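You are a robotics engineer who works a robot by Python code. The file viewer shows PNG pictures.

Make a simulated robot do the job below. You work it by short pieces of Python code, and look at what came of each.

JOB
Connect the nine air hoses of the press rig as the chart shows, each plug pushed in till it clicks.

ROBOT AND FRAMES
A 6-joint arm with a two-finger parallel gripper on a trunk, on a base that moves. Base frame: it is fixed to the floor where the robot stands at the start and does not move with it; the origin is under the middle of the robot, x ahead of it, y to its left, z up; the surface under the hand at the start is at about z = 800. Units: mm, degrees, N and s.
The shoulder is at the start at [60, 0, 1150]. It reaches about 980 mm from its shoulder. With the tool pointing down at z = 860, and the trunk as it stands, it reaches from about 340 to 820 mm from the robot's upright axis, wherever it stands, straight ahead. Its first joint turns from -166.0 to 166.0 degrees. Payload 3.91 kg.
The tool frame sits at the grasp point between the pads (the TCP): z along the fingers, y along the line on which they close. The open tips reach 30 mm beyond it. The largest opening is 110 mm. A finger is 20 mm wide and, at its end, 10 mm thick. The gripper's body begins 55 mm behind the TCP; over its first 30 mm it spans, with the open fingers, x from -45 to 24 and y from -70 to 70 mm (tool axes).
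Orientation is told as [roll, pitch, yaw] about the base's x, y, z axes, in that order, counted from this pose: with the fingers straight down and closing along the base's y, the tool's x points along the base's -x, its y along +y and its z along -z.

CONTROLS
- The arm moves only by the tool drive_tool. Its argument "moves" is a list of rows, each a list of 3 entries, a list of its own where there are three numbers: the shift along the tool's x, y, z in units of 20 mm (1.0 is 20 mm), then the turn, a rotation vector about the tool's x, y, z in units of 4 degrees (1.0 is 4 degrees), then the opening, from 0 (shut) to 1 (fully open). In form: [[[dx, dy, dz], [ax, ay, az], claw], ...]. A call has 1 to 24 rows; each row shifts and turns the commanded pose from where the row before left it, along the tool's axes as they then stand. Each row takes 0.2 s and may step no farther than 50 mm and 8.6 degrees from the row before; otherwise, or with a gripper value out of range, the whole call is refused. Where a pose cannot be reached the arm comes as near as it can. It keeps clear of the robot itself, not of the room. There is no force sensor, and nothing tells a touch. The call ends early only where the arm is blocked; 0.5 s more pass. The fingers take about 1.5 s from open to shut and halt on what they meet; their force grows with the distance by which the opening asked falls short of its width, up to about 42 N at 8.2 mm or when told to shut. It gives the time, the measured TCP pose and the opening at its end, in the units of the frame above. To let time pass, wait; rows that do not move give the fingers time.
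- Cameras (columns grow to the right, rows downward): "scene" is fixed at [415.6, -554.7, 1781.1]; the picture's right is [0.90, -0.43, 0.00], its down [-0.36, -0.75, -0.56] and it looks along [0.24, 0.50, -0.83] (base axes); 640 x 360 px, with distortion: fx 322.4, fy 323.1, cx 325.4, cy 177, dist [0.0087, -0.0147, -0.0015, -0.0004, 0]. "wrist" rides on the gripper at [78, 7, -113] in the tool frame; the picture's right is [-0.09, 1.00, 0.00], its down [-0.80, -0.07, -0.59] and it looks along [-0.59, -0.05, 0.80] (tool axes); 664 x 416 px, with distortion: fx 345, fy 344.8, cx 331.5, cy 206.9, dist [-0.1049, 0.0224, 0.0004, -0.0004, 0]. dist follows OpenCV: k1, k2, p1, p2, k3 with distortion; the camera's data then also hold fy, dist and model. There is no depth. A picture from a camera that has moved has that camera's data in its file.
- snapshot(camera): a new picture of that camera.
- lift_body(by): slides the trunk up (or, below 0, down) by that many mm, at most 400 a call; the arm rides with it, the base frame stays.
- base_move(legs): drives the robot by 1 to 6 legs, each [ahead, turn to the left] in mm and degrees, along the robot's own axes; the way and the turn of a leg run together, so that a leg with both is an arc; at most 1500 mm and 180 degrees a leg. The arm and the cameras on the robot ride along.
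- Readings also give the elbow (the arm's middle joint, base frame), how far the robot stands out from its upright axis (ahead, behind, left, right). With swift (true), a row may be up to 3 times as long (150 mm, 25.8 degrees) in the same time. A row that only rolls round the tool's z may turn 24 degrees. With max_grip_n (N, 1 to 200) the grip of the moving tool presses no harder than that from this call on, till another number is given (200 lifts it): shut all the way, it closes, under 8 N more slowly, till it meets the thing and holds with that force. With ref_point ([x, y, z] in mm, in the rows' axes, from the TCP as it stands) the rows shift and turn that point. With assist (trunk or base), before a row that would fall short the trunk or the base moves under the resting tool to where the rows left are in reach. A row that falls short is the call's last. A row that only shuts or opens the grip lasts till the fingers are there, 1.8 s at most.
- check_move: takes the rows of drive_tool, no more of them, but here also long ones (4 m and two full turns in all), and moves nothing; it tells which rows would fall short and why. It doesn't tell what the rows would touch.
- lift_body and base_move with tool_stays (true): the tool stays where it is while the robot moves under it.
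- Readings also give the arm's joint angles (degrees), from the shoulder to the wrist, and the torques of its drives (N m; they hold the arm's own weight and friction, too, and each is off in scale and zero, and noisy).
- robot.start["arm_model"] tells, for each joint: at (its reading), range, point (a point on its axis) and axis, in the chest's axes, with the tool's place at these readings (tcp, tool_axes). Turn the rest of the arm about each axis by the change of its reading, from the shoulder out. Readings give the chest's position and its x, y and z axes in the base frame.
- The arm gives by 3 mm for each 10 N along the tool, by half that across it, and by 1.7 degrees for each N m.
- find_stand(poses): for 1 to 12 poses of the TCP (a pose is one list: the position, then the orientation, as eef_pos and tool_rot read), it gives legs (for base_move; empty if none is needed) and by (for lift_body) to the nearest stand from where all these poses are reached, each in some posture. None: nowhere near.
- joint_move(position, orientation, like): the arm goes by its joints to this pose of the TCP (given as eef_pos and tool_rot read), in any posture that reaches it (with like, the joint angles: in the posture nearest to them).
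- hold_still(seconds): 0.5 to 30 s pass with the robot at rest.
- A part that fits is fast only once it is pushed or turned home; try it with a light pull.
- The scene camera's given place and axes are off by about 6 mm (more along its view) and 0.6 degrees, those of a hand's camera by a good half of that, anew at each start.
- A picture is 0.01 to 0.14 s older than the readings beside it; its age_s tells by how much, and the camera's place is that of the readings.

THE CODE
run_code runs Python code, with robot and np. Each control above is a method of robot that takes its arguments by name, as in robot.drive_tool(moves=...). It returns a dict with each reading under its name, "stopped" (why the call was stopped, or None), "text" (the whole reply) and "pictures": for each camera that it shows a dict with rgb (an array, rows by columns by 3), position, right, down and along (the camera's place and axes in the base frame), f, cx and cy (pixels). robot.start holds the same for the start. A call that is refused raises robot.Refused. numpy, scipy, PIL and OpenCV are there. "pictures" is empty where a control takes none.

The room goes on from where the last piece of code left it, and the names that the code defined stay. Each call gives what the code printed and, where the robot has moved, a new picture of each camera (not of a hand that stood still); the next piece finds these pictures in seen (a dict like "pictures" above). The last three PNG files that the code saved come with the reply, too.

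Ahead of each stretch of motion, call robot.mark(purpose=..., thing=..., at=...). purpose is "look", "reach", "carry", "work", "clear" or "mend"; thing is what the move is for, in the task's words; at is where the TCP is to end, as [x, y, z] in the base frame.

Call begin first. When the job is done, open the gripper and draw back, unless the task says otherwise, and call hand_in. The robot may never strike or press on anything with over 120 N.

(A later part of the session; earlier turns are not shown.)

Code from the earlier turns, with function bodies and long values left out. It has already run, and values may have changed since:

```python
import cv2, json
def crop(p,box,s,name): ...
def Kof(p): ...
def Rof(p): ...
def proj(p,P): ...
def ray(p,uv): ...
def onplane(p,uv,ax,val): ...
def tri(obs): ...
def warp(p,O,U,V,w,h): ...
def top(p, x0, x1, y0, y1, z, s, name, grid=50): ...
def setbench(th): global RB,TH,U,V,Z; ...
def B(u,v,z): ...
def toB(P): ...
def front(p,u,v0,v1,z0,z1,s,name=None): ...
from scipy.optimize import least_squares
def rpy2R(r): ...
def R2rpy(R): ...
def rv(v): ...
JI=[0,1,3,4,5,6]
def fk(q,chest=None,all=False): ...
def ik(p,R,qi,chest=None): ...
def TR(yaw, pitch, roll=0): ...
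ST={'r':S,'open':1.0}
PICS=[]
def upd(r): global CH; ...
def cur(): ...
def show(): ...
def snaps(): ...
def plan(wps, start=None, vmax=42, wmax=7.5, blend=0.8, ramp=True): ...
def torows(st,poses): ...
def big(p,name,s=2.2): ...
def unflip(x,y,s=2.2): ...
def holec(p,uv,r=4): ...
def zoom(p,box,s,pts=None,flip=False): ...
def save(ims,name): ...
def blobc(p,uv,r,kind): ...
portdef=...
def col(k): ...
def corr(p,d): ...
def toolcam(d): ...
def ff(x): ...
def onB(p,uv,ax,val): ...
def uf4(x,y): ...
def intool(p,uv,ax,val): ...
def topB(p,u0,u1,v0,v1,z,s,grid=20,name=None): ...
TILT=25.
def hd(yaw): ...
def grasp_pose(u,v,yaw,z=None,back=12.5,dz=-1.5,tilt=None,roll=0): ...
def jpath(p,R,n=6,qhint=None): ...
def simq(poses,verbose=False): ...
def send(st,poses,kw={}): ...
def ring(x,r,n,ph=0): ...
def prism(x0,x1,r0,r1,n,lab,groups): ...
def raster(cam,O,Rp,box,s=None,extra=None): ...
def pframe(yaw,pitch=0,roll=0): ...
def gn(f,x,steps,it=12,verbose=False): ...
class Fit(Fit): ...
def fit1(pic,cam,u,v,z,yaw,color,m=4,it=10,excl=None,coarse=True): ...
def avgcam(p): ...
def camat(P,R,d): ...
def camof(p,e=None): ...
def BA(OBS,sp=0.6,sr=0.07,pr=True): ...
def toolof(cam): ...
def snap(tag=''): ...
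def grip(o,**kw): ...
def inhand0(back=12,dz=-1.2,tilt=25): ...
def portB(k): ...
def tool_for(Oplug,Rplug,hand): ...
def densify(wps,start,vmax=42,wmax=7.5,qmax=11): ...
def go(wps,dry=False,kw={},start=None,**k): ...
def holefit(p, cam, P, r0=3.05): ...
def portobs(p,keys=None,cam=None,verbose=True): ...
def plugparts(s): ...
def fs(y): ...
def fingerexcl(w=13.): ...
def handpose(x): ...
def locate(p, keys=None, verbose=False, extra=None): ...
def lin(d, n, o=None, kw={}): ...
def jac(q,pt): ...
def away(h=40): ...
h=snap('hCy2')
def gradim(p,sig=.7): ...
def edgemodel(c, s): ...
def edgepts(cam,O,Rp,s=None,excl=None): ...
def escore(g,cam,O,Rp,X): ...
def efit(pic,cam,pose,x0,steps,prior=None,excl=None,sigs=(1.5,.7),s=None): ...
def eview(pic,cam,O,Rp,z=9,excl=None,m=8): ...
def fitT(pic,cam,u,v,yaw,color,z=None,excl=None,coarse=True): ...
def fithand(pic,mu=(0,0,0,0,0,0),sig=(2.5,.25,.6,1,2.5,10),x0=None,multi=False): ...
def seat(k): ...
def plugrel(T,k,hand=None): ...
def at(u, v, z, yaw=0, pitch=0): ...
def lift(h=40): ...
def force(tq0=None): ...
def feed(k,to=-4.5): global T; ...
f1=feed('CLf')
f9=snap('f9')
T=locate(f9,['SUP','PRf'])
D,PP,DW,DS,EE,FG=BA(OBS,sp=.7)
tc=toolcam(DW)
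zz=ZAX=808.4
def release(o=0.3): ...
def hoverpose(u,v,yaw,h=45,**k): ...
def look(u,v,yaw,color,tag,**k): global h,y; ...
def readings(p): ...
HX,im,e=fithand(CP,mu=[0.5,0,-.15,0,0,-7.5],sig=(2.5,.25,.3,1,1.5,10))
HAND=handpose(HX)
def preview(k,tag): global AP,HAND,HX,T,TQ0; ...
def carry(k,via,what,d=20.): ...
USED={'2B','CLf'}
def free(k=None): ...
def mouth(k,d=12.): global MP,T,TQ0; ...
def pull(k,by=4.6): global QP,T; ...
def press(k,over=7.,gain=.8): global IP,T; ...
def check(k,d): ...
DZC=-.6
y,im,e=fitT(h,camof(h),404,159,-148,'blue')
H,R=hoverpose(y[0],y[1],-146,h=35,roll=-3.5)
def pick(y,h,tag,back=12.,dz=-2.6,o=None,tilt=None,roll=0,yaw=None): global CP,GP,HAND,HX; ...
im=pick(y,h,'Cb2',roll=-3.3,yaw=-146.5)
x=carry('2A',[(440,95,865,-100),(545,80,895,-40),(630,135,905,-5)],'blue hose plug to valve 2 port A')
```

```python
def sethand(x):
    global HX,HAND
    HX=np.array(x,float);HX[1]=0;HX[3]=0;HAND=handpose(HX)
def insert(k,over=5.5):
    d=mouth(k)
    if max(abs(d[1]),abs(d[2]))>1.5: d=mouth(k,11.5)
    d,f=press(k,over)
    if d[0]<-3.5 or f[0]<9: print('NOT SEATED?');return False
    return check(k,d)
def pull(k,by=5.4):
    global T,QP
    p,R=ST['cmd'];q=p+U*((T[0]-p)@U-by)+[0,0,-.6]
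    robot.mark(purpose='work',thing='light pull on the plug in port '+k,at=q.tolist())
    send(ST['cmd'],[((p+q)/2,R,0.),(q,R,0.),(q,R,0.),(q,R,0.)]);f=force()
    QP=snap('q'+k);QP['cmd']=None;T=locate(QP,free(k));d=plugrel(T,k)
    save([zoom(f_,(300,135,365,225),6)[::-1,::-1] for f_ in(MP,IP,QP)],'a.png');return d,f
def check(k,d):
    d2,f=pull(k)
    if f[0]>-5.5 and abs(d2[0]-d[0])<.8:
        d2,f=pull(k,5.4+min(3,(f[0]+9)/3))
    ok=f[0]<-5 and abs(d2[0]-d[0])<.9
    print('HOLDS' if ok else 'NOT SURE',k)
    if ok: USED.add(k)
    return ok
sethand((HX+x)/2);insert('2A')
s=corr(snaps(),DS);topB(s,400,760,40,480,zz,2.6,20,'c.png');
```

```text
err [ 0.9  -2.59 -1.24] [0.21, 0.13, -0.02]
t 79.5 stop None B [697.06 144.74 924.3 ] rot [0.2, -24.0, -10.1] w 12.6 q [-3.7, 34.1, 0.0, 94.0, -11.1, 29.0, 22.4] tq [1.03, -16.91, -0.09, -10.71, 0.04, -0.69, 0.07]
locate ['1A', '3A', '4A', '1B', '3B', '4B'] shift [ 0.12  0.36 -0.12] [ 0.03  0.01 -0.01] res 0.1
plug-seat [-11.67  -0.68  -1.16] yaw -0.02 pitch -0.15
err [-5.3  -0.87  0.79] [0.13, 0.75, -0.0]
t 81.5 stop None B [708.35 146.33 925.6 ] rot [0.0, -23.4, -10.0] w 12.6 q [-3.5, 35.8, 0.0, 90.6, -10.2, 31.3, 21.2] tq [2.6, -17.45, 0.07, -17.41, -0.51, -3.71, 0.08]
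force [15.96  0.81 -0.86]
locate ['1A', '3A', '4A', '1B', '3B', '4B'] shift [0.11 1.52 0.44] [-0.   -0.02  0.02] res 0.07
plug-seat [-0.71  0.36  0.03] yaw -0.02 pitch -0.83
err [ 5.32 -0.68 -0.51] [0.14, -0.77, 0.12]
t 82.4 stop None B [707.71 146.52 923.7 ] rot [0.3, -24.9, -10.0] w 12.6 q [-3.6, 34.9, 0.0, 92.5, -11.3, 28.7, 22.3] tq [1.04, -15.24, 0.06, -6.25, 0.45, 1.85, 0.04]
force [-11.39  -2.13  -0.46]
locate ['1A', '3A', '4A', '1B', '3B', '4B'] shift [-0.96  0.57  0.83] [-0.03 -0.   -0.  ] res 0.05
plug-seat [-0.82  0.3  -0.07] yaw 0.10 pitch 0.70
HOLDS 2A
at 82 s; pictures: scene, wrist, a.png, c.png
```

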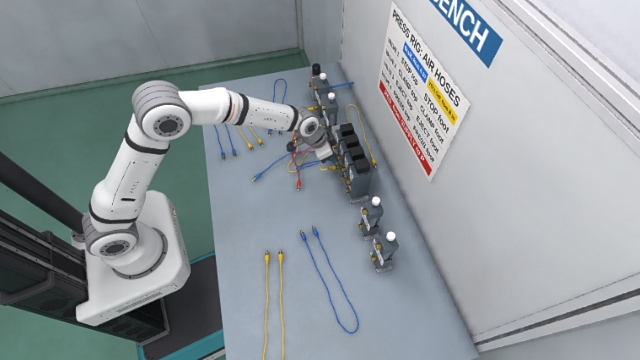

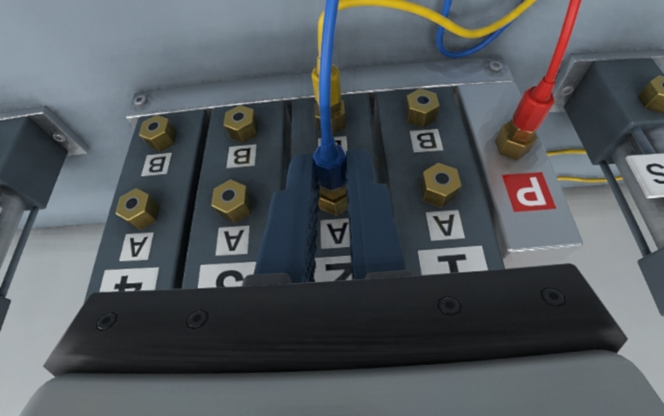

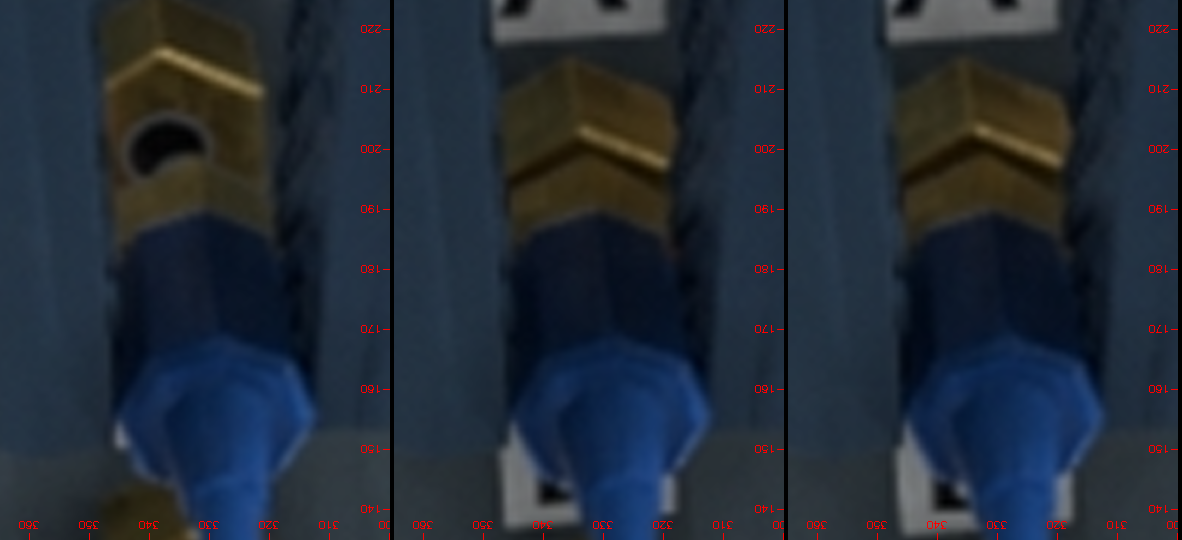

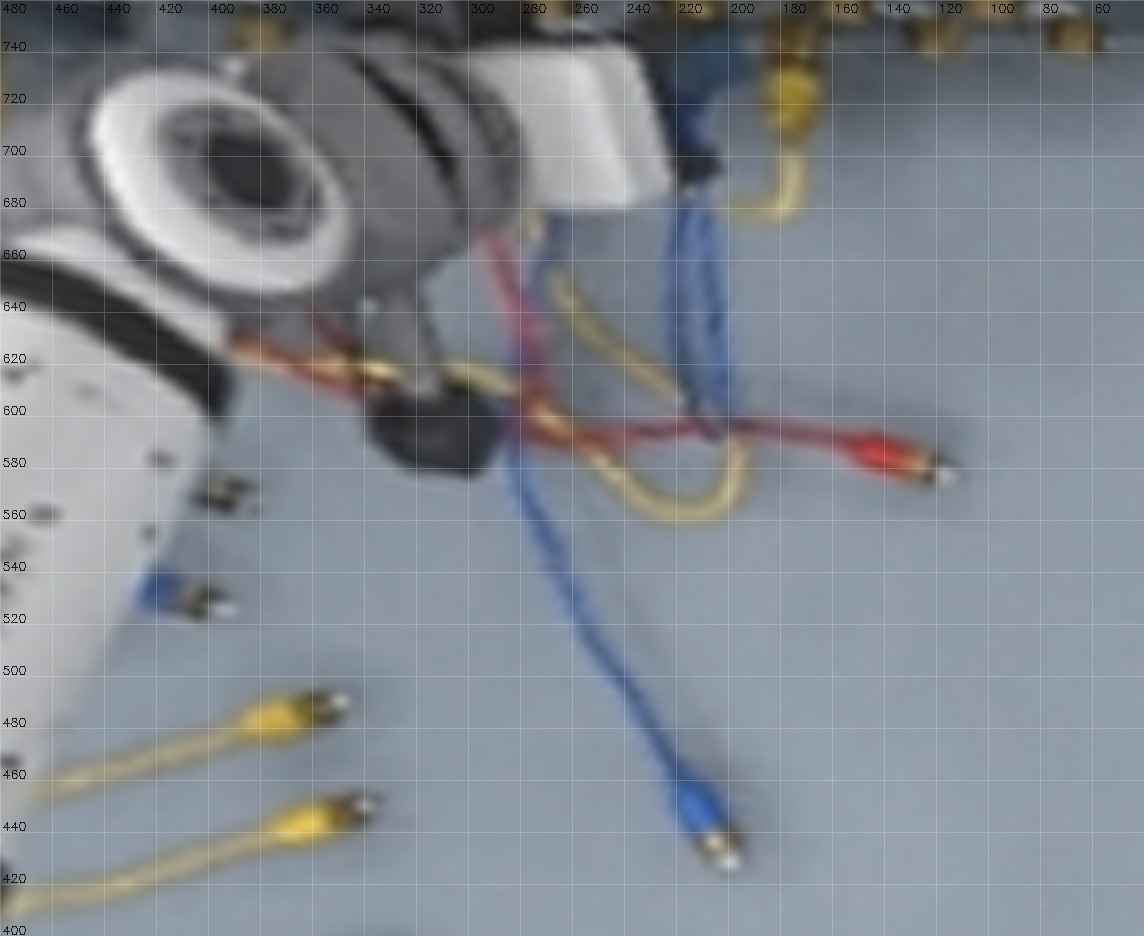

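```python
def nextplug(prev,u,v,yaw,color,tag,what,via,o=.25,roll=0,gy=None,h_=40):
    robot.mark(purpose='clear',thing='plug in port '+prev,at=away()[0].tolist())
    H,R=hoverpose(u,v,yaw if gy is None else gy,h=h_,roll=roll)
    wp=[away()]+[(B(*w[:3]),TR(*w[3:]),None) for w in via]+[(H-14*R[:,2]+[0,0,8],R,None),(H,R,None,25)]
    e,ms=simq(plan(densify(wp,ST['cmd']),start=ST['cmd'])[1]);assert e<1 and ms<16
    release(o)
    robot.mark(purpose='reach',thing=what,at=H.tolist())
    go(wp);look(u,v,yaw,color,tag);readings(h)
def scenefit(u,v,yaw,color):
    s=corr(snaps(),DS);x,F,e=fit1(dict(s),s,u,v,zz,yaw,color,1);print('scene',x,round(e,1));return x
x=scenefit(579,124,-105,'red')
nextplug('2A',x[0],x[1],x[2],'red','r1b','second plug of the red hose',[(620,150,950,-45,22)])
```

```text
scene [ 579.6   123.55 -107.92] 5.3
n 20 maxerr 0.0 min [-13.48  28.26  87.04 -28.76  28.7   22.3 ] max [ -3.6   43.21  98.8  -11.3   68.61 141.58] step 10.7
err [0.68 0.14 0.53] [-0.2, -0.1, 0.12]
t 83.5 stop None B [707.71 147.64 925.7 ] rot [-0.2, -24.3, -9.8] w 27.7 q [-3.6, 35.3, 0.0, 91.6, -11.3, 30.0, 22.1] tq [1.07, -16.33, -0.17, -11.39, 0.03, -0.62, 0.07]
n 20 maxerr 0.0 min [-13.46  28.45  86.64 -28.67  30.    22.1 ] max [ -3.6   43.38  98.42 -11.13  68.86 141.46] step 10.7
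err [-0.09 -0.42  0.73] [0.17, 0.11, 0.03]
t 87.8 stop None B [592.   161.76 867.4 ] rot [-0.2, -24.9, -117.8] w 27.7 q [-12.7, 43.1, 0.0, 87.5, -20.2, 67.6, 141.3] tq [1.17, -17.84, 0.02, -9.66, -0.2, 0.29, -0.01]
plug [ 580.66  121.69 -107.99  -53.63] 1.49
cam [591.28 164.01 867.9 ] eef [592.   161.76 867.4 ] cmd [592.1  162.18 866.67] fk [590.88 162.39 868.61]
at 88 s; pictures: scene, wrist, b.png, a.png
```

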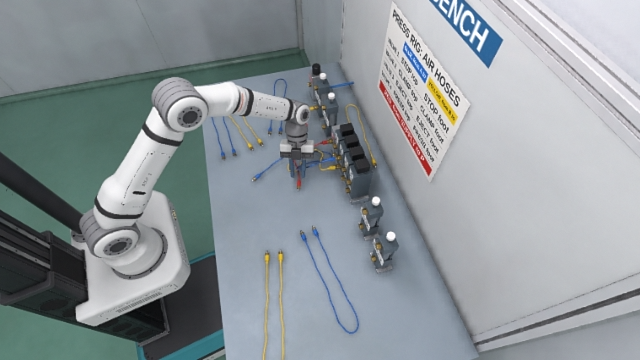

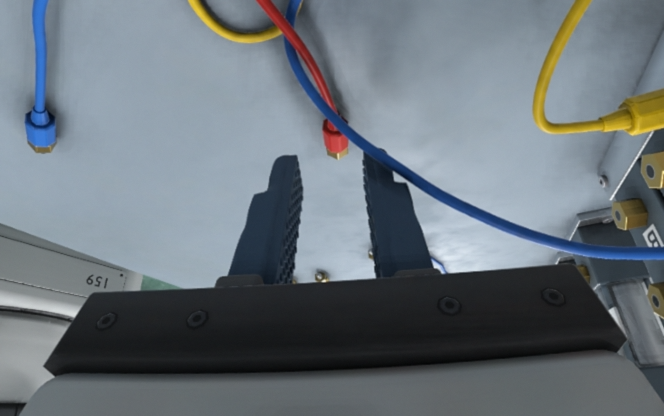

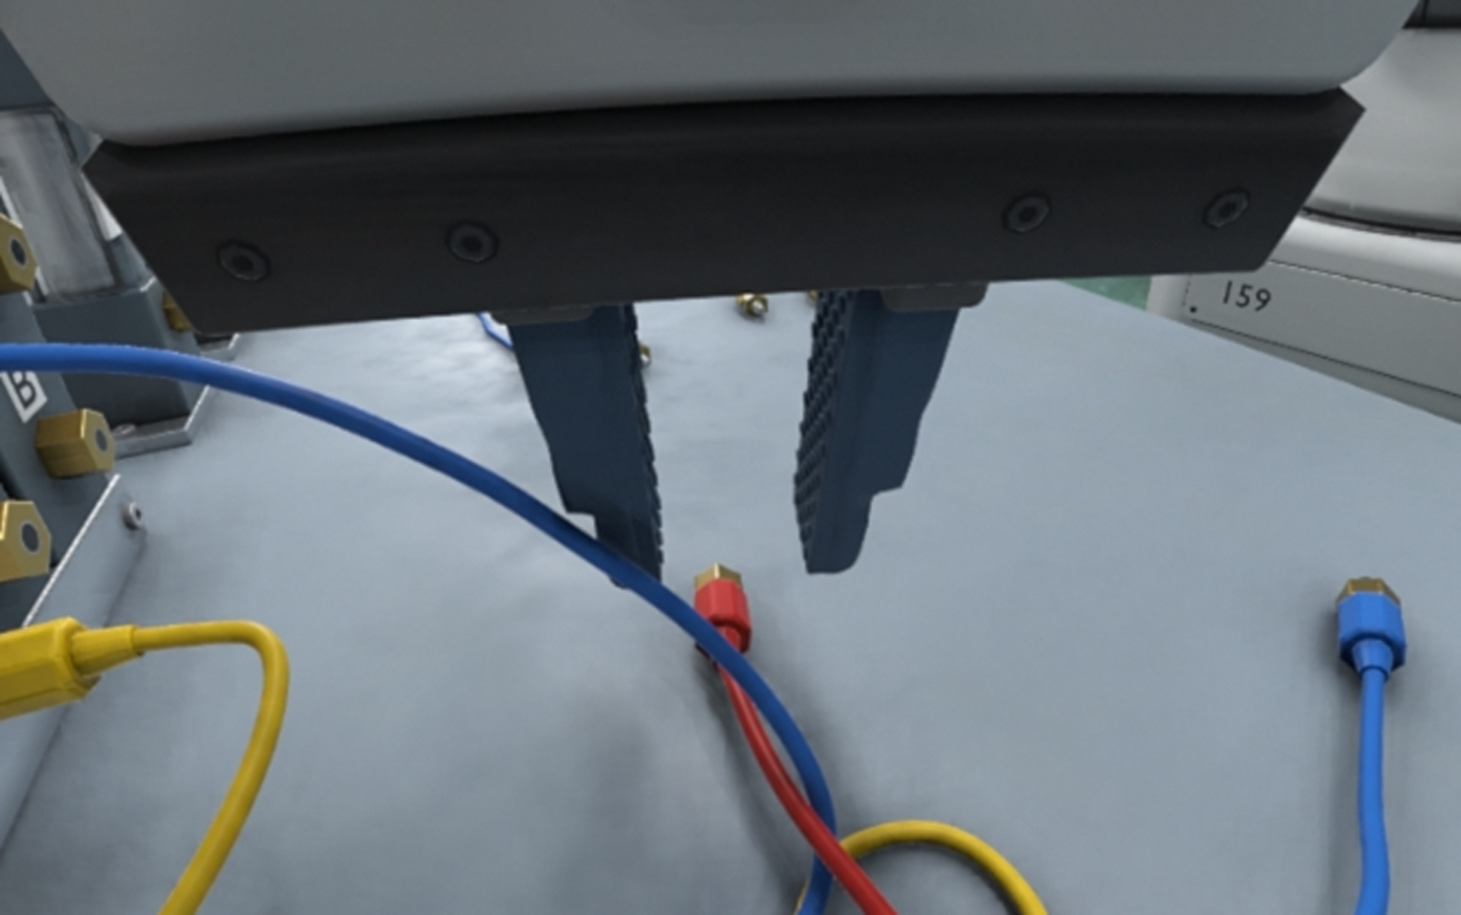

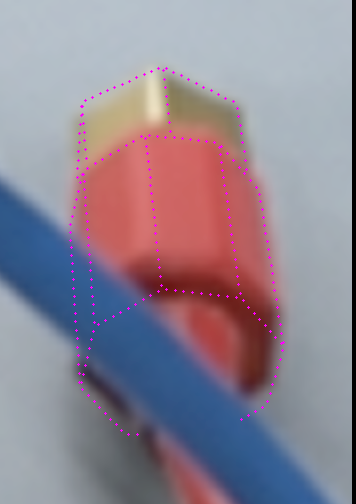

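```python
def colormask(p,color):
    im=p['rgb'].astype(float);r,g,b=im[...,0],im[...,1],im[...,2]
    m={'blue':(b>1.9*r)&(b>60),'red':(r>1.8*g)&(r>60),'yellow':(r>2.2*b)&(g>1.8*b)&(r>70)}[color]
    return cv2.dilate(m.astype(np.uint8),np.ones((5,5),np.uint8))>0
c=camof(h);ex=colormask(h,'blue')
pose=lambda y:(B(y[0],y[1],zz),pframe(y[2],y[4],y[3]))
rs=[efit(h,c,pose,[580.5,122,-108,ro,pi],[.3,.3,1,3,1],excl=ex) for ro in range(-90,90,15) for pi in(-3,-9)]
rs.sort(key=lambda t:-t[1]);print(rs[:4]);y5=rs[0][0];im0=eview(h,c,*pose(y5),8,ex)
def pick(y,h,tag,back=12.,dz=-2.6,o=None,tilt=None,roll=0,yaw=None,excl=None):
    global HAND,HX,GP,CP
    tq=ST['r']['joint torques'];yaw=y[2] if yaw is None else yaw;pit=y[4] if len(y)>4 else 0
    st=avgcam(h);c0=B(y[0],y[1],0)-15*hd(y[2])+15*hd(yaw);c0=toB(c0)
    G,R=grasp_pose(c0[0],c0[1],yaw,back=back,dz=dz+abs(roll)*.17,tilt=tilt,roll=roll);GP=(G,R)
    st,poses=plan([(G-16*R[:,2],R,o,20),(G,R,None,8)],start=st,blend=.5)
    if o is not None: poses=[(p,R_,o) for p,R_,_ in poses]
    e,ms=simq(poses);assert e<1
    send(st,poses+[poses[-1],(G,R,0.)])
    CP=snap('c'+tag);readings(CP);print('dtq',np.array(ST['r']['joint torques'])-tq)
    x,im,e=fithand(CP,mu=[back-12+.8,0,-1.2-DZC-abs(roll)*.15,0,pit,y[3]-roll],sig=(2.5,.15,.3,1.,1.5 if pit==0 else 4,10));print('hand',x,round(e,2));sethand(x)
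    save([im],'b.png')
    w=ST['r']['gripper_width'];assert 11.3<w<13.6 and e>1.2,'check the grasp'
    return im
robot.mark(purpose='reach',thing='second plug of the red hose',at=grasp_pose(*y5[:3])[0].tolist())
im=pick(y5,h,'r1b');save([im0,im],'b.png')
```

```text
[(array([ 581.16,  123.26, -108.47,  -53.53,   -7.6 ]), np.float64(1.676419806044765)), (array([ 581.16,  123.24, -108.43,  -53.55,   -7.46]), np.float64(1.674842366079087)), (array([ 581.16,  123.22, -108.47,  -53.46,   -7.37]), np.float64(1.6742551799913215)), (array([ 581.14,  123.21, -108.44,  -53.63,   -7.26]), np.float64(1.673577305626372))]
n 5 maxerr 0.0 min [-12.7   43.1   87.5  -21.45  62.76 141.3 ] max [-11.25  45.6   89.93 -20.2   67.6  142.71] step 1.8
err [-0.33 -1.55  1.78] [-0.35, -0.02, 0.06]
t 89.8 stop None B [588.18 143.72 831.6 ] rot [0.2, -25.3, -118.5] w 12.5 q [-11.3, 45.3, 0.0, 90.3, -21.8, 62.8, 142.9] tq [2.0, -16.26, 0.11, -8.93, -0.37, -0.08, 0.04]
cam [588.63 145.59 831.58] eef [588.18 143.72 831.6 ] cmd [588.51 145.27 829.82] fk [587.05 144.13 831.65]
dtq [ 0.83  1.58  0.09  0.73 -0.17 -0.37  0.05]
hand [  1.16   0.01  -0.56   0.78  -5.95 -56.26] 1.42
at 90 s; pictures: scene, wrist, b.png
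```

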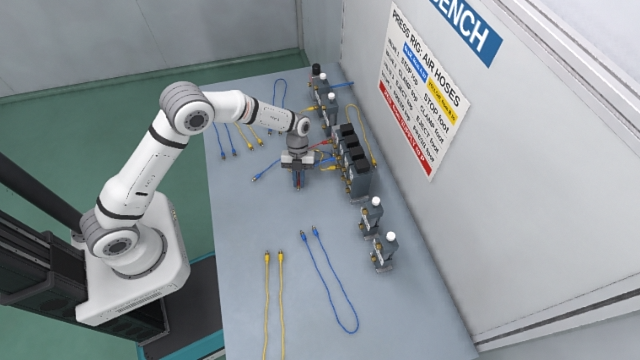

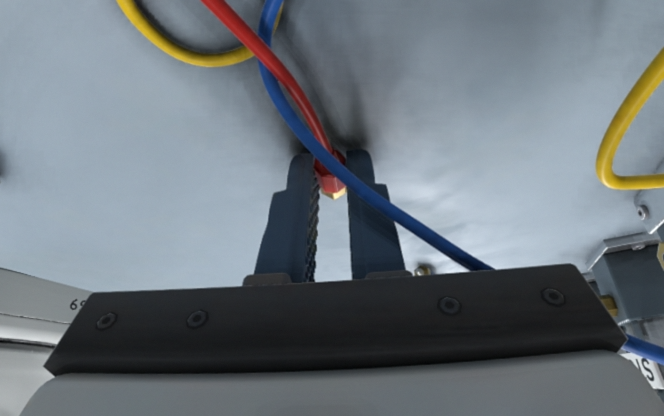

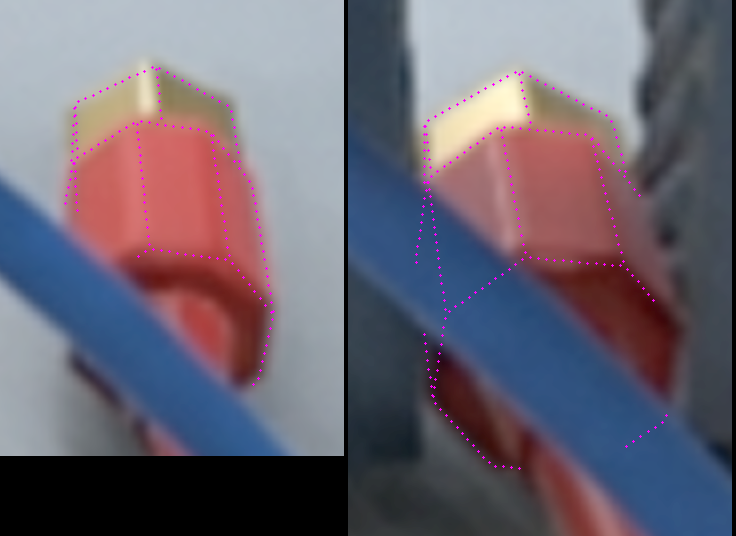

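```python
sethand([HX[0]+.3,0,HX[2],0,-6.8,HX[5]])
def lift(h=30): return (GP[0]+[0,0,h],GP[1],None,20)
x=carry('SUP',[(545,135,860,-80),(545,270,890,-30),(620,430,900,0)],'red hose plug to SUPPLY')
```

```text
n 25 maxerr 0.0 min [-38.02  28.48  31.09 -48.25  36.51  56.56] max [-11.24  69.75 109.89 -21.32  64.56 142.9 ] step 10.6
err [-1.01 -0.78 -2.04] [-0.22, -0.27, -0.21]
t 95.7 stop None B [684.65 562.94 894.7 ] rot [-0.2, -32.1, -10.1] w 12.4 q [-36.9, 69.1, 0.0, 32.6, -27.3, 58.3, 57.5] tq [0.9, -22.56, 0.03, -13.12, -0.29, -0.61, 0.05]
SUP [338.74 203.93] [ 0.32 -0.77] [  2.89   0.65 152.  ] True
CLf [160.16 175.81] [ 9.32 -0.22] [ 3.2  18.02 10.  ] False
locate ['SUP'] shift [ 0.14 -0.19  0.36] [-0. -0. -0.] res 0.01
cam [685.48 562.16 893.68] eef [684.65 562.94 894.7 ] cmd [685.66 563.72 896.74] fk [684.65 562.85 895.96]
hand now [  1.15  -0.02  -0.49   0.11  -7.15 -58.08] was [  1.46   0.    -0.56   0.    -6.8  -56.26] 1.48
plug-seat [-20.21  -1.07  -1.26] yaw -0.13 pitch 0.16
at 96 s; pictures: scene, wrist, a.png, c.png
```

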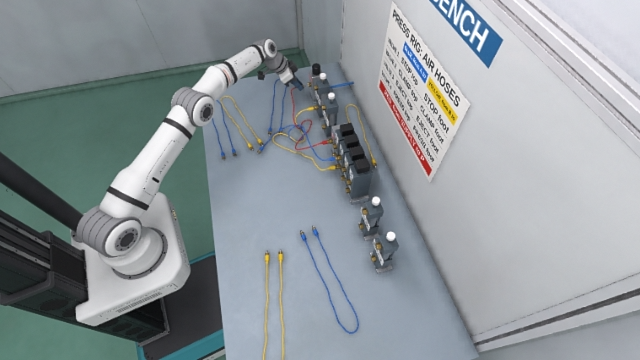

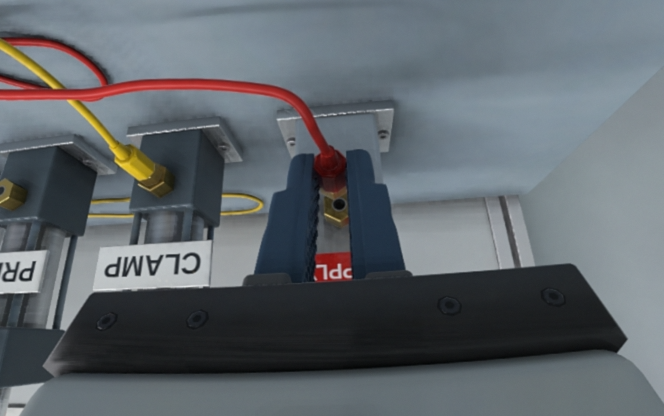

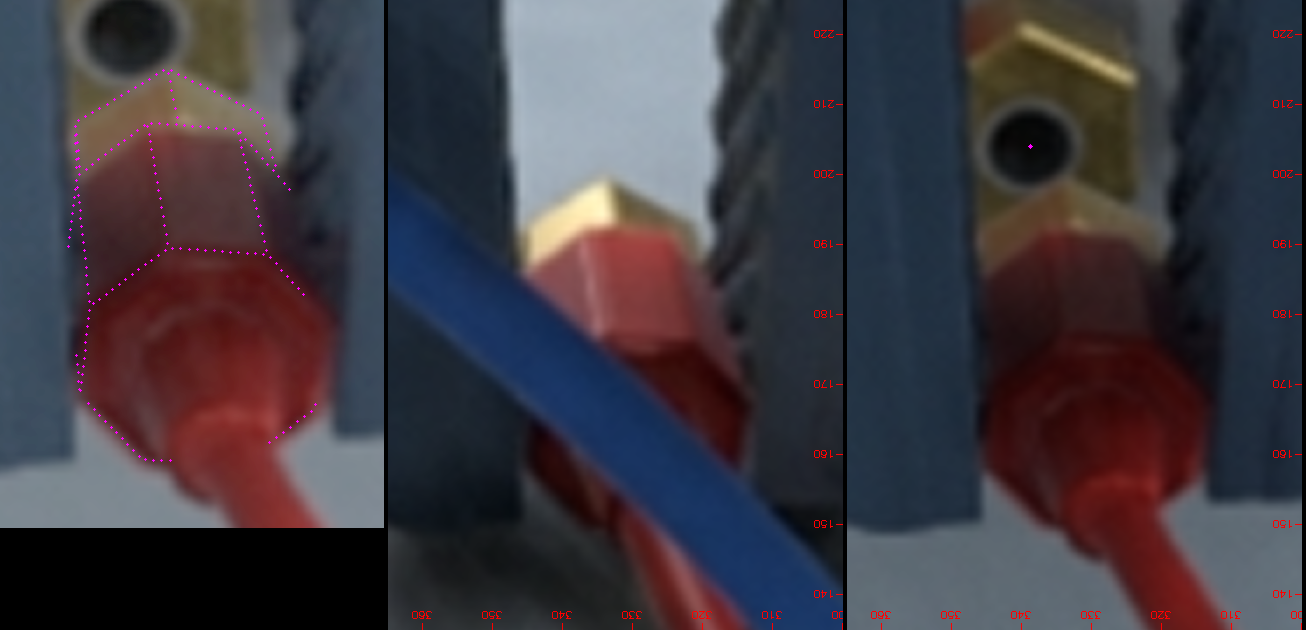

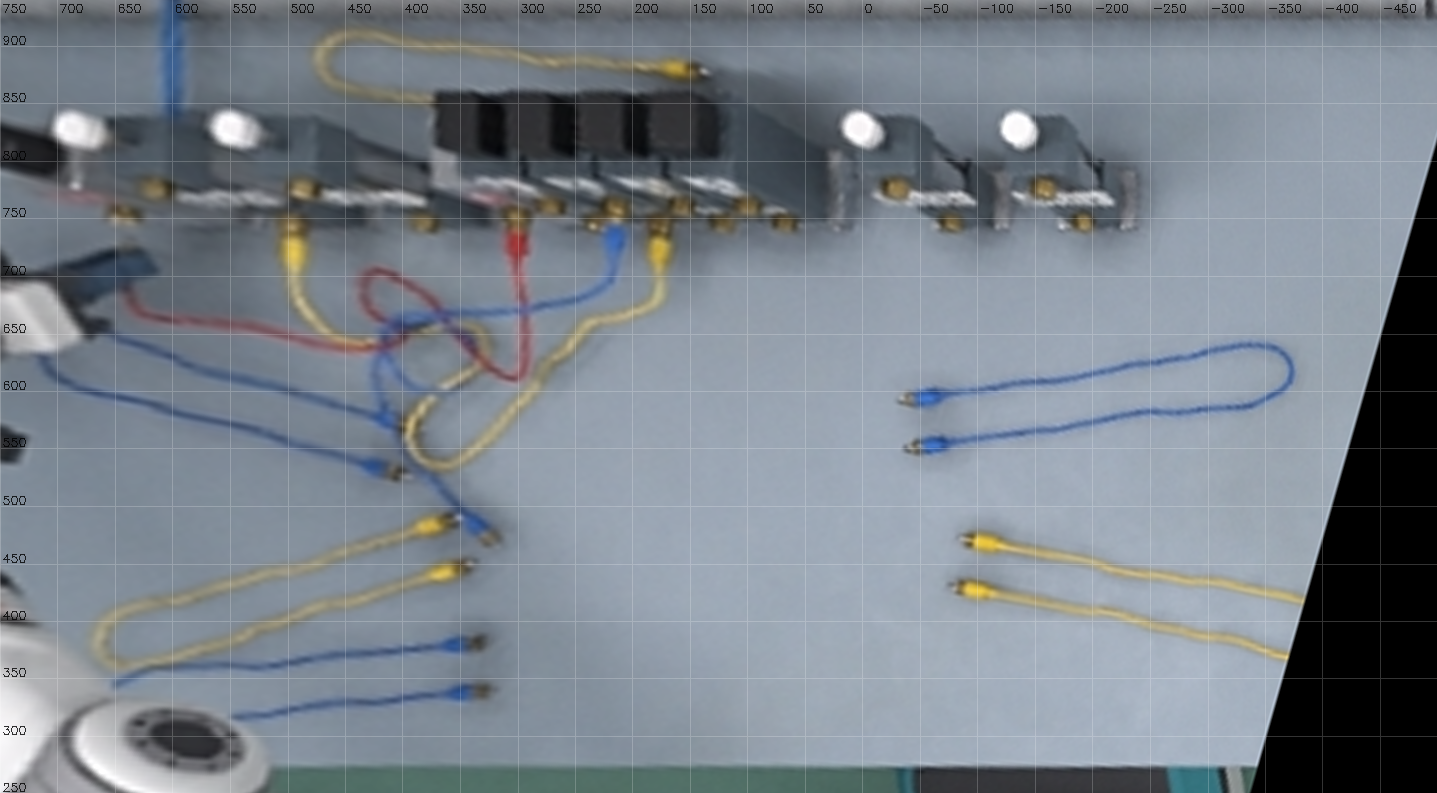

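```python
def staticmask(p):
    M=np.full((416,664),255,np.uint8);yy,xx=np.mgrid[:416,:664]
    M[yy>292-0.058*(xx-92)-6]=0
    for sy in(-1,1):
        Pn=np.array([[x,sy*y,z] for x in(-11,11) for y,z in((5.5,28),(18,28),(5.5,-60),(27,-60),(24,5))]);cv2.fillConvexPoly(M,cv2.convexHull(np.round(proj(tc,Pn)).astype(np.int32)),0)
    M[100:203,305:355]=0
    for c_ in('blue','red','yellow'):
        m=colormask(p,c_)
        if c_!='yellow': M[cv2.dilate(m.astype(np.uint8),np.ones((7,7),np.uint8))>0]=0
    im=p['rgb'].astype(float);M[cv2.dilate(((im[...,0]>3.3*im[...,2])&(im[...,0]>90)).astype(np.uint8),np.ones((11,11),np.uint8))>0]=0
    return cv2.erode(M,np.ones((9,9),np.uint8))
def tracks(ref,Tref,p,Tg):
    c0=camat(*Tref,DW);g0=cv2.cvtColor(ref['rgb'],cv2.COLOR_RGB2GRAY);g1=cv2.cvtColor(p['rgb'],cv2.COLOR_RGB2GRAY)
    nm=lambda g:np.clip(128+60*(np.log(g+15.)-cv2.GaussianBlur(np.log(g+15.),(0,0),6))/.35,0,255).astype(np.uint8)
    g0=nm(g0);g1=nm(g1)
    pts=cv2.goodFeaturesToTrack(g0,250,.03,5,mask=staticmask(ref))[:,0];X=[];uv=[]
    for q in pts:
        b=onB(c0,q,0,740.)
        cols=np.array([D['v'+c] for c in sorted(set(col(k) for k in portdef))]);dv=np.abs(cols-b[1]).min()
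        if not(803<b[2]<975) or dv>(36 if b[2]<815 or 880<b[2]<925 else 20): continue
        b2=onB(c0,q,0,733.)
        if min(np.hypot(*(portB(k)-b2)[1:]) for k in portdef)<10: b=b2
        X.append(B(*b));uv.append(q)
    X=np.array(X);uv=np.array(uv,np.float32);gs=proj(camat(*Tg,DW),X).astype(np.float32)
    q,ok,er=cv2.calcOpticalFlowPyrLK(g0,g1,uv[:,None],gs[:,None].copy(),winSize=(11,11),maxLevel=1,flags=cv2.OPTFLOW_USE_INITIAL_FLOW)
    q=q[:,0];m1=staticmask(p);good=(ok[:,0]>0)&(q[:,0]>5)&(q[:,0]<658)&(q[:,1]>5)&(q[:,1]<410);good[good]&=m1[q[good,1].astype(int),q[good,0].astype(int)]>0
    return X[good],q[good]
REF=[None,None]
def locate(p,keys=None,verbose=False,ref=None):
    P0,R0_=avgcam(p);ob=portobs(p,keys if keys is not None else free(),verbose=verbose);p['ob']=ob
    X=np.array([PP[k] for k in ob]).reshape(-1,3);uv=np.array(list(ob.values())).reshape(-1,2);sg=np.full(len(ob),.15);nt=0
    if not p['tag'].startswith('pre') and REF[0] is not None and len(ob)<4:
        X2,uv2=tracks(REF[0],REF[1],p,(P0,R0_));nt=len(X2);X=np.vstack([X,X2]);uv=np.vstack([uv,uv2]);sg=np.r_[sg,np.full(nt,.6)]
    if not len(X): print('no ports');return P0,R0_
    def f(x): return np.r_[((proj(camat(P0+x[:3],rv(x[3:])@R0_,DW),X)-uv)/sg[:,None]).ravel(),x[:3]/.7,x[3:]/.07]
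    r=least_squares(f,np.zeros(6),loss='soft_l1',f_scale=1.5)
    e=np.abs(r.fun[:-6]).reshape(-1,2).max(1)*sg
    print('locate',list(ob),'tracks',nt,'shift',toB(r.x[:3]),r.x[3:],'res med/max',np.round([np.median(e),e.max()],2))
    Tn=(P0+r.x[:3],rv(r.x[3:])@R0_)
    if p['tag'].startswith('pre'): REF[:]=[p,Tn]
    return Tn
# test on the earlier CLAMP pictures
Ta=locate([p for p in PICS if p['tag']=='preCLf'][0],['SUP','CLf','PRf'])
for f_ in(f1,f9): print(toB(locate(f_,[])[0]));REFs=REF[:];REF[0]=None;print(toB(locate(f_,['SUP','PRf'])[0]));REF[:]=REFs
T=locate(AP);sethand(x);plugrel(T,'SUP')
d=mouth('SUP');save([zoom(MP,(300,135,365,225),7,proj(camat(*T,DW),PP['SUP']))[::-1,::-1]],'a.png')
```

```text
locate ['SUP', 'CLf', 'PRf'] tracks 0 shift [-1.26  0.16 -0.79] [-0.01  0.01  0.  ] res med/max [0.02 0.05]
locate ['SUP', 'PRf'] tracks 43 shift [-1.48 -0.5   0.38] [-0.01  0.05 -0.03] res med/max [ 0.5  34.27]
[702.9  454.51 872.84]
locate ['SUP', 'PRf'] tracks 0 shift [-1.4  -0.52  0.39] [-0.03  0.    0.01] res med/max [0.02 0.02]
[702.97 454.49 872.84]
locate ['SUP', 'PRf'] tracks 41 shift [ 0.17 -0.08  0.11] [ 0.01  0.04 -0.01] res med/max [ 0.51 29.55]
[707.92 454.34 872.82]
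locate ['SUP', 'PRf'] tracks 0 shift [ 0.22 -0.07  0.11] [-0.01  0.    0.01] res med/max [0.01 0.01]
[707.97 454.35 872.82]
locate ['SUP'] tracks 0 shift [ 0.13 -0.19  0.36] [-0. -0. -0.] res med/max [0.01 0.01]
plug-seat [-20.52  -1.07  -1.23] yaw -0.13 pitch -0.19
err [-0.37 -0.75  0.26] [-0.16, 0.08, -0.31]
t 96.8 stop None B [693.48 562.97 896.8 ] rot [-0.2, -32.1, -10.2] w 12.4 q [-36.5, 71.8, 0.0, 26.9, -26.4, 60.7, 55.5] tq [0.64, -23.33, 0.13, -12.36, -0.31, -0.73, 0.09]
locate [] tracks 82 shift [-0.56 -0.15 -0.42] [-0.    0.07  0.03] res med/max [0.24 2.92]
plug-seat [-12.61  -0.42  -0.61] yaw -0.18 pitch -0.12
at 97 s; pictures: scene, wrist, a.png
```

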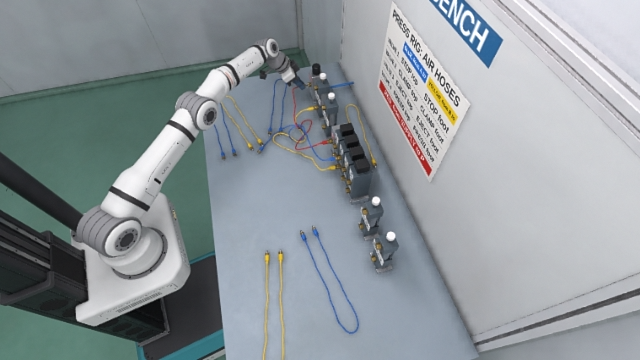

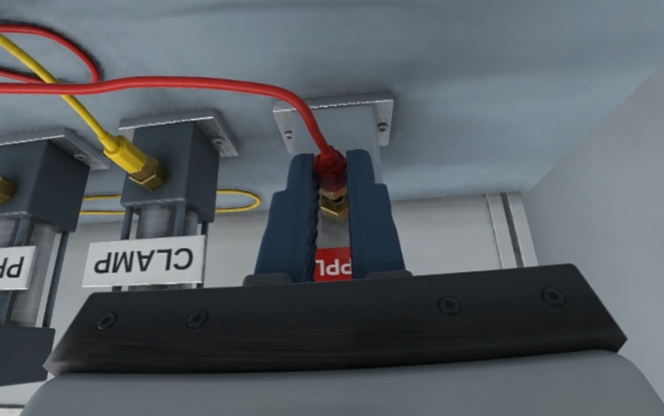

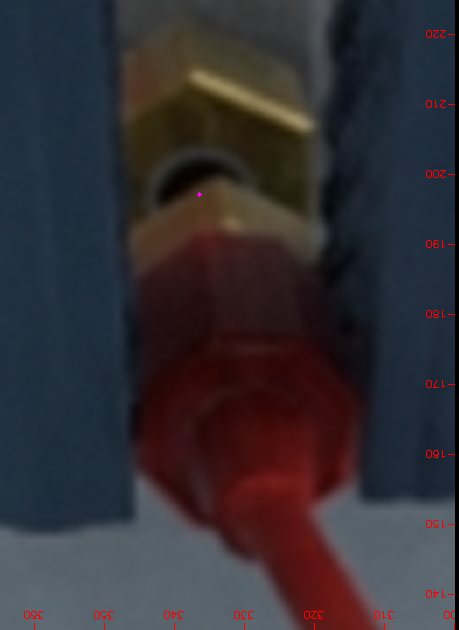

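```python
sb=seat('SUP')
for xx in(-5,0,3,5.5,7):
    for pit in(0,1.5):
        q,e=ik(*at(sb[0]+xx,sb[1],sb[2],0,pit),ST['r']['joint angles']);print(xx,pit,q[JI],round(e,1))
print(robot.check_move(moves=torows(T,[(*at(sb[0]+5.5,sb[1],sb[2]),0.)]))['text'])
```

```text
-5 0 [-36.04  75.46  19.46 -25.26  63.85  53.02] 0.0
-5 1.5 [-36.31  72.92  25.25 -27.51  60.18  55.58] 0.0
0 0 [-35.77  79.45  11.23 -24.37  67.46  50.8 ] 1.2
0 1.5 [-36.04  75.41  20.12 -26.75  62.41  53.94] 0.0
3 0 [-35.6   79.48  11.23 -24.32  67.18  50.66] 3.0
3 1.5 [-35.88  78.3   14.13 -26.01  65.11  52.24] 0.0
5.5 0 [-35.47  79.5   11.23 -24.28  66.95  50.53] 4.4
5.5 1.5 [-35.74  79.72  11.23 -25.68  66.26  51.4 ] 1.2
7 0 [-35.38  79.51  11.23 -24.26  66.82  50.46] 5.3
7 1.5 [-35.66  79.73  11.23 -25.65  66.12  51.32] 2.1
would fall short: row 1 (row 1: the arm is stretched; short by 7.0 mm and 0.0 degrees; no clear posture reaches the last pose from here; it does with the base 100.0 mm ahead and 0.0 to the left; it does with the tool turned by [25.0, -4.0, 16.0] degrees about the base axes; with assist the robot looks for a place from which the rows are in reach)
at 97 s; pictures: scene, wrist
```

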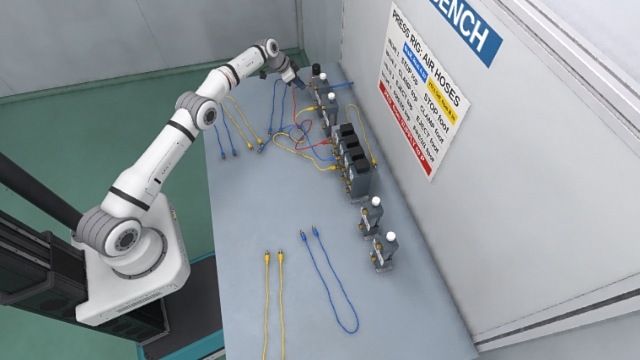

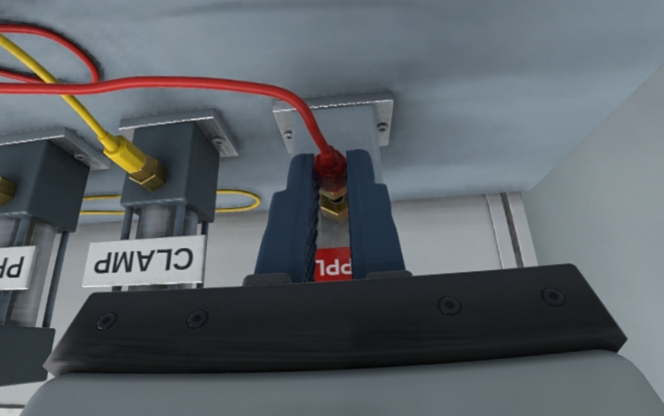

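```python
ROLL=0
def at(u,v,z,yaw=0,pitch=0,roll=None):
    R=TR(yaw,TILT+pitch-HX[4],ROLL if roll is None else roll);return B(u,v,z)-R@HAND[0],R
ROLL=10
print(ik(*at(sb[0]+7,sb[1],sb[2]),ST['r']['joint angles']))
send(T,[(*at(sb[0]-12.5,sb[1],sb[2],roll=r_),0.) for r_ in(3,7,10)])
MP=snap('mSUPb');T=locate(MP);TQ0=ST['r']['joint torques'];plugrel(T,'SUP')
save([zoom(MP,(300,135,365,225),7,proj(camat(*T,DW),PP['SUP']))[::-1,::-1]],'a.png')
```

```text
(array([-33.61,  67.83,   0.  ,  35.59, -20.47,  48.16,  56.36]), np.float64(4.867981572863357e-13))
err [0.69 0.71 0.36] [-0.11, -0.17, 0.29]
t 97.8 stop None B [694.04 560.94 896.6 ] rot [11.7, -31.8, -15.9] w 12.4 q [-34.7, 63.3, 0.0, 44.7, -22.9, 44.1, 59.9] tq [0.93, -21.98, 0.08, -13.04, 0.0, -0.7, 0.04]
locate [] tracks 38 shift [-0.42  0.59 -0.4 ] [-0.13  0.06 -0.01] res med/max [ 0.79 37.06]
plug-seat [-12.89   0.77  -0.29] yaw 0.19 pitch 0.05
at 98 s; pictures: scene, wrist, a.png
```

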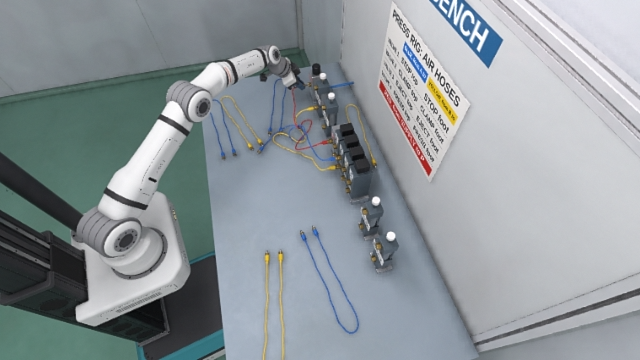

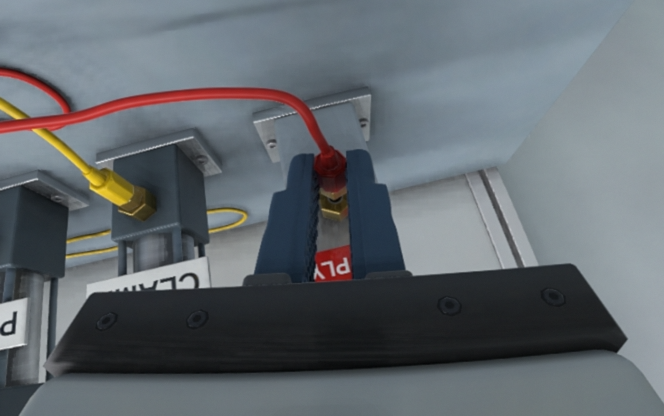

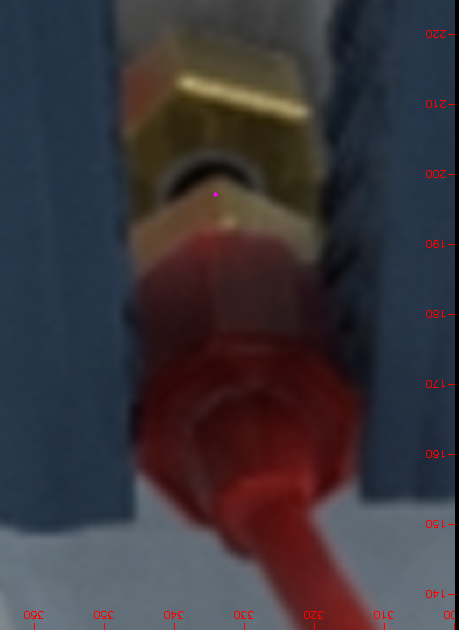

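```python
T=(T[0]+B(0,-.25,.45),T[1]);REF[:]=[MP,T]
d,f=press('SUP',6)
if d[0]>-3.5 and f[0]>9: check('SUP',d)
s=corr(snaps(),DS);topB(s,400,760,200,640,zz,2.6,20,'c.png');
```

```text
err [-6.12 -1.19  1.73] [0.03, 0.62, 0.04]
t 99.8 stop None B [705.73 559.14 897.5 ] rot [11.6, -31.0, -16.1] w 12.4 q [-33.9, 66.7, 0.0, 37.7, -20.1, 48.0, 56.6] tq [8.51, -23.97, 0.05, -17.92, -2.46, -4.07, 0.02]
force [21.65  5.83  0.03]
locate [] tracks 36 shift [-0.87  0.54  0.04] [0.04 0.01 0.  ] res med/max [0.6  7.42]
plug-seat [-1.61 -0.03  0.78] yaw 0.02 pitch -0.67
err [ 4.21 -0.    1.03] [0.19, -0.68, -0.04]
t 100.7 stop None B [703.28 560.34 896.2 ] rot [12.2, -32.2, -16.5] w 12.4 q [-34.2, 65.0, 0.0, 41.4, -22.5, 45.0, 59.2] tq [-2.47, -20.44, 0.06, -10.07, 1.02, 0.41, 0.05]
force [-8.01 -1.34 -1.39]
locate [] tracks 37 shift [ 0.07 -0.48  0.7 ] [ 0.    0.   -0.01] res med/max [0.36 4.4 ]
plug-seat [-1.81 -0.01  0.79] yaw -0.08 pitch 0.63
HOLDS SUP
at 101 s; pictures: scene, wrist, a.png, c.png
```

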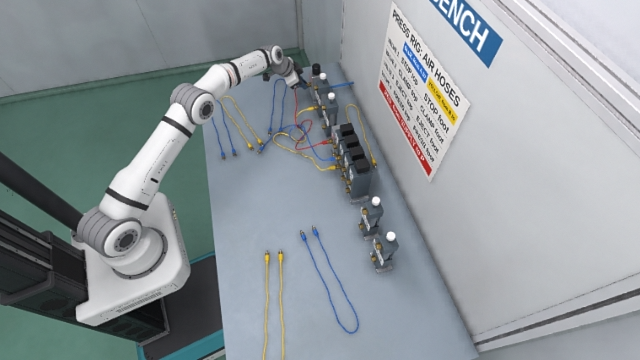

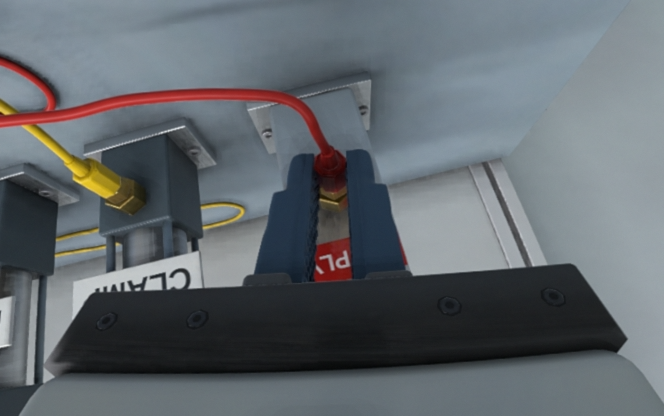

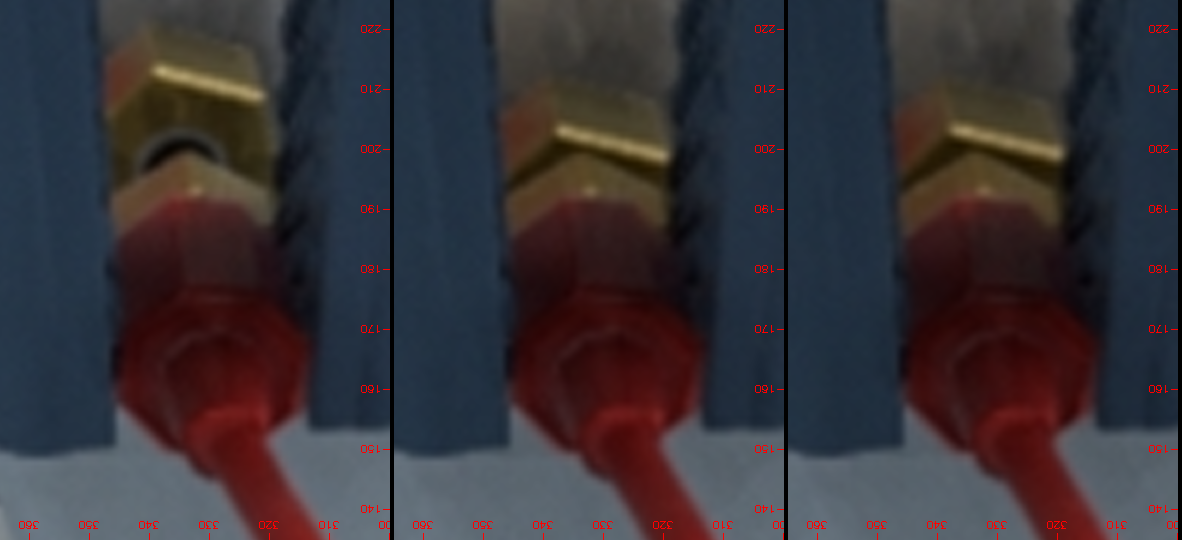

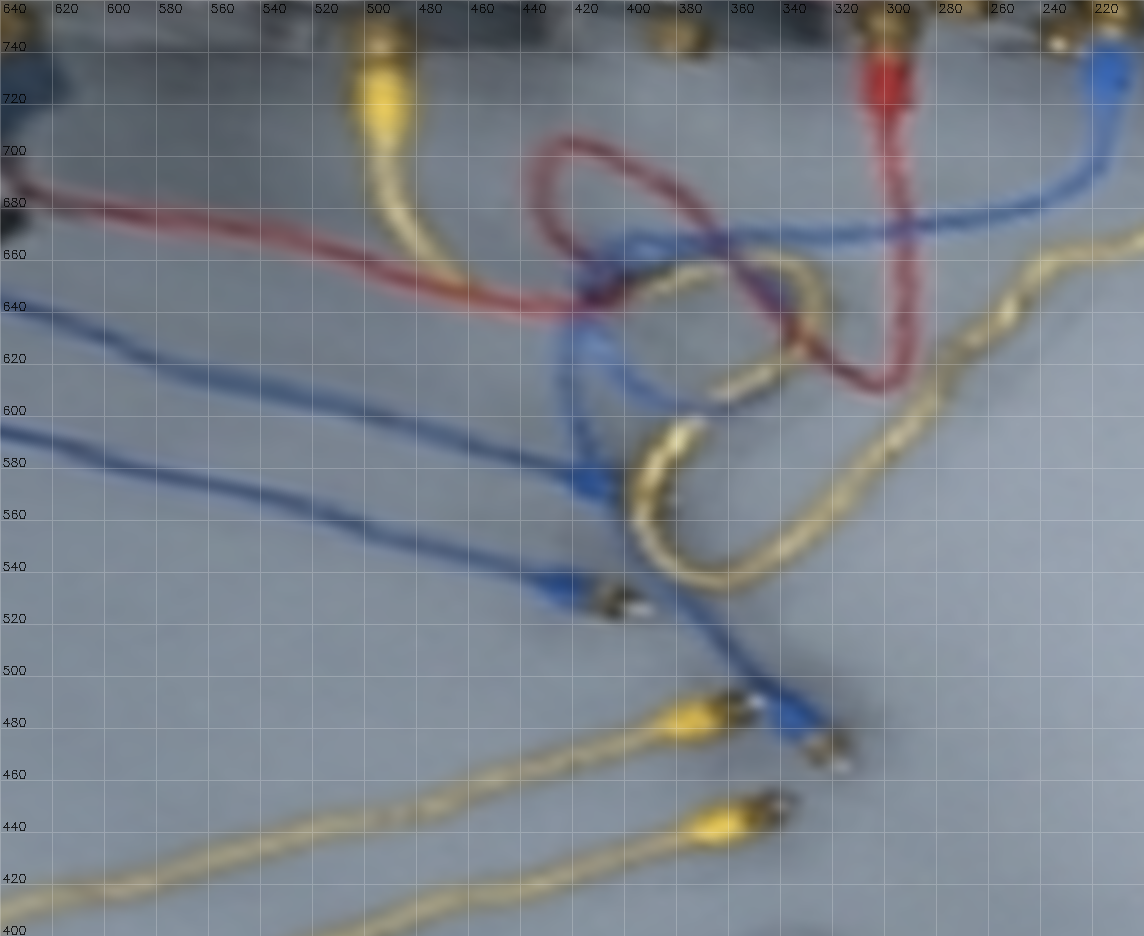

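```python
ROLL=0
x=scenefit(470,321,-132,'blue')
print(ik(*grasp_pose(*x),[-25,40,0,95,-10,65,165]))
nextplug('SUP',x[0],x[1],x[2],'blue','Cb1','second plug of the centre blue hose',[(600,480,960,-45,22)],roll=-2,gy=max(x[2],-131),o=.23)
```

```text
scene [ 470.6   320.19 -135.13] 4.4
(array([-27.69,  48.41,   0.  ,  83.46,  -1.97,  72.94, 172.  ]), np.float64(13.119847374068996))
n 23 maxerr 0.0 min [-37.39  47.28  41.4  -25.95  44.63  59.2 ] max [-28.68  65.    78.62  -2.64  85.43 170.32] step 6.8
err [1.55 1.06 0.79] [0.41, -0.22, -0.09]
t 101.6 stop None B [705.36 561.21 897.5 ] rot [12.3, -31.7, -16.6] w 25.3 q [-34.1, 65.6, 0.0, 39.9, -21.4, 46.1, 58.3] tq [0.9, -22.18, -0.09, -12.77, -0.03, -0.58, -0.01]
n 23 maxerr 0.0 min [-37.34  47.34  39.9  -25.86  45.1   58.3 ] max [-28.63  65.6   78.54  -2.63  85.46 170.27] step 6.9
err [ 2.56 -0.28 -0.63] [0.18, -0.22, 0.07]
t 106.8 stop None B [501.38 349.17 866.  ] rot [-2.2, -24.7, -140.0] w 25.3 q [-28.5, 47.7, 0.0, 78.7, -2.6, 78.3, 170.1] tq [1.02, -18.88, 0.05, -10.04, 0.09, 0.48, -0.01]
plug [ 470.35  320.5  -134.73   -1.37] 1.58
cam [500.67 349.62 865.76] eef [501.38 349.17 866.  ] cmd [498.82 349.45 866.63] fk [499.73 349.57 866.07]
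at 107 s; pictures: scene, wrist, b.png, a.png
```

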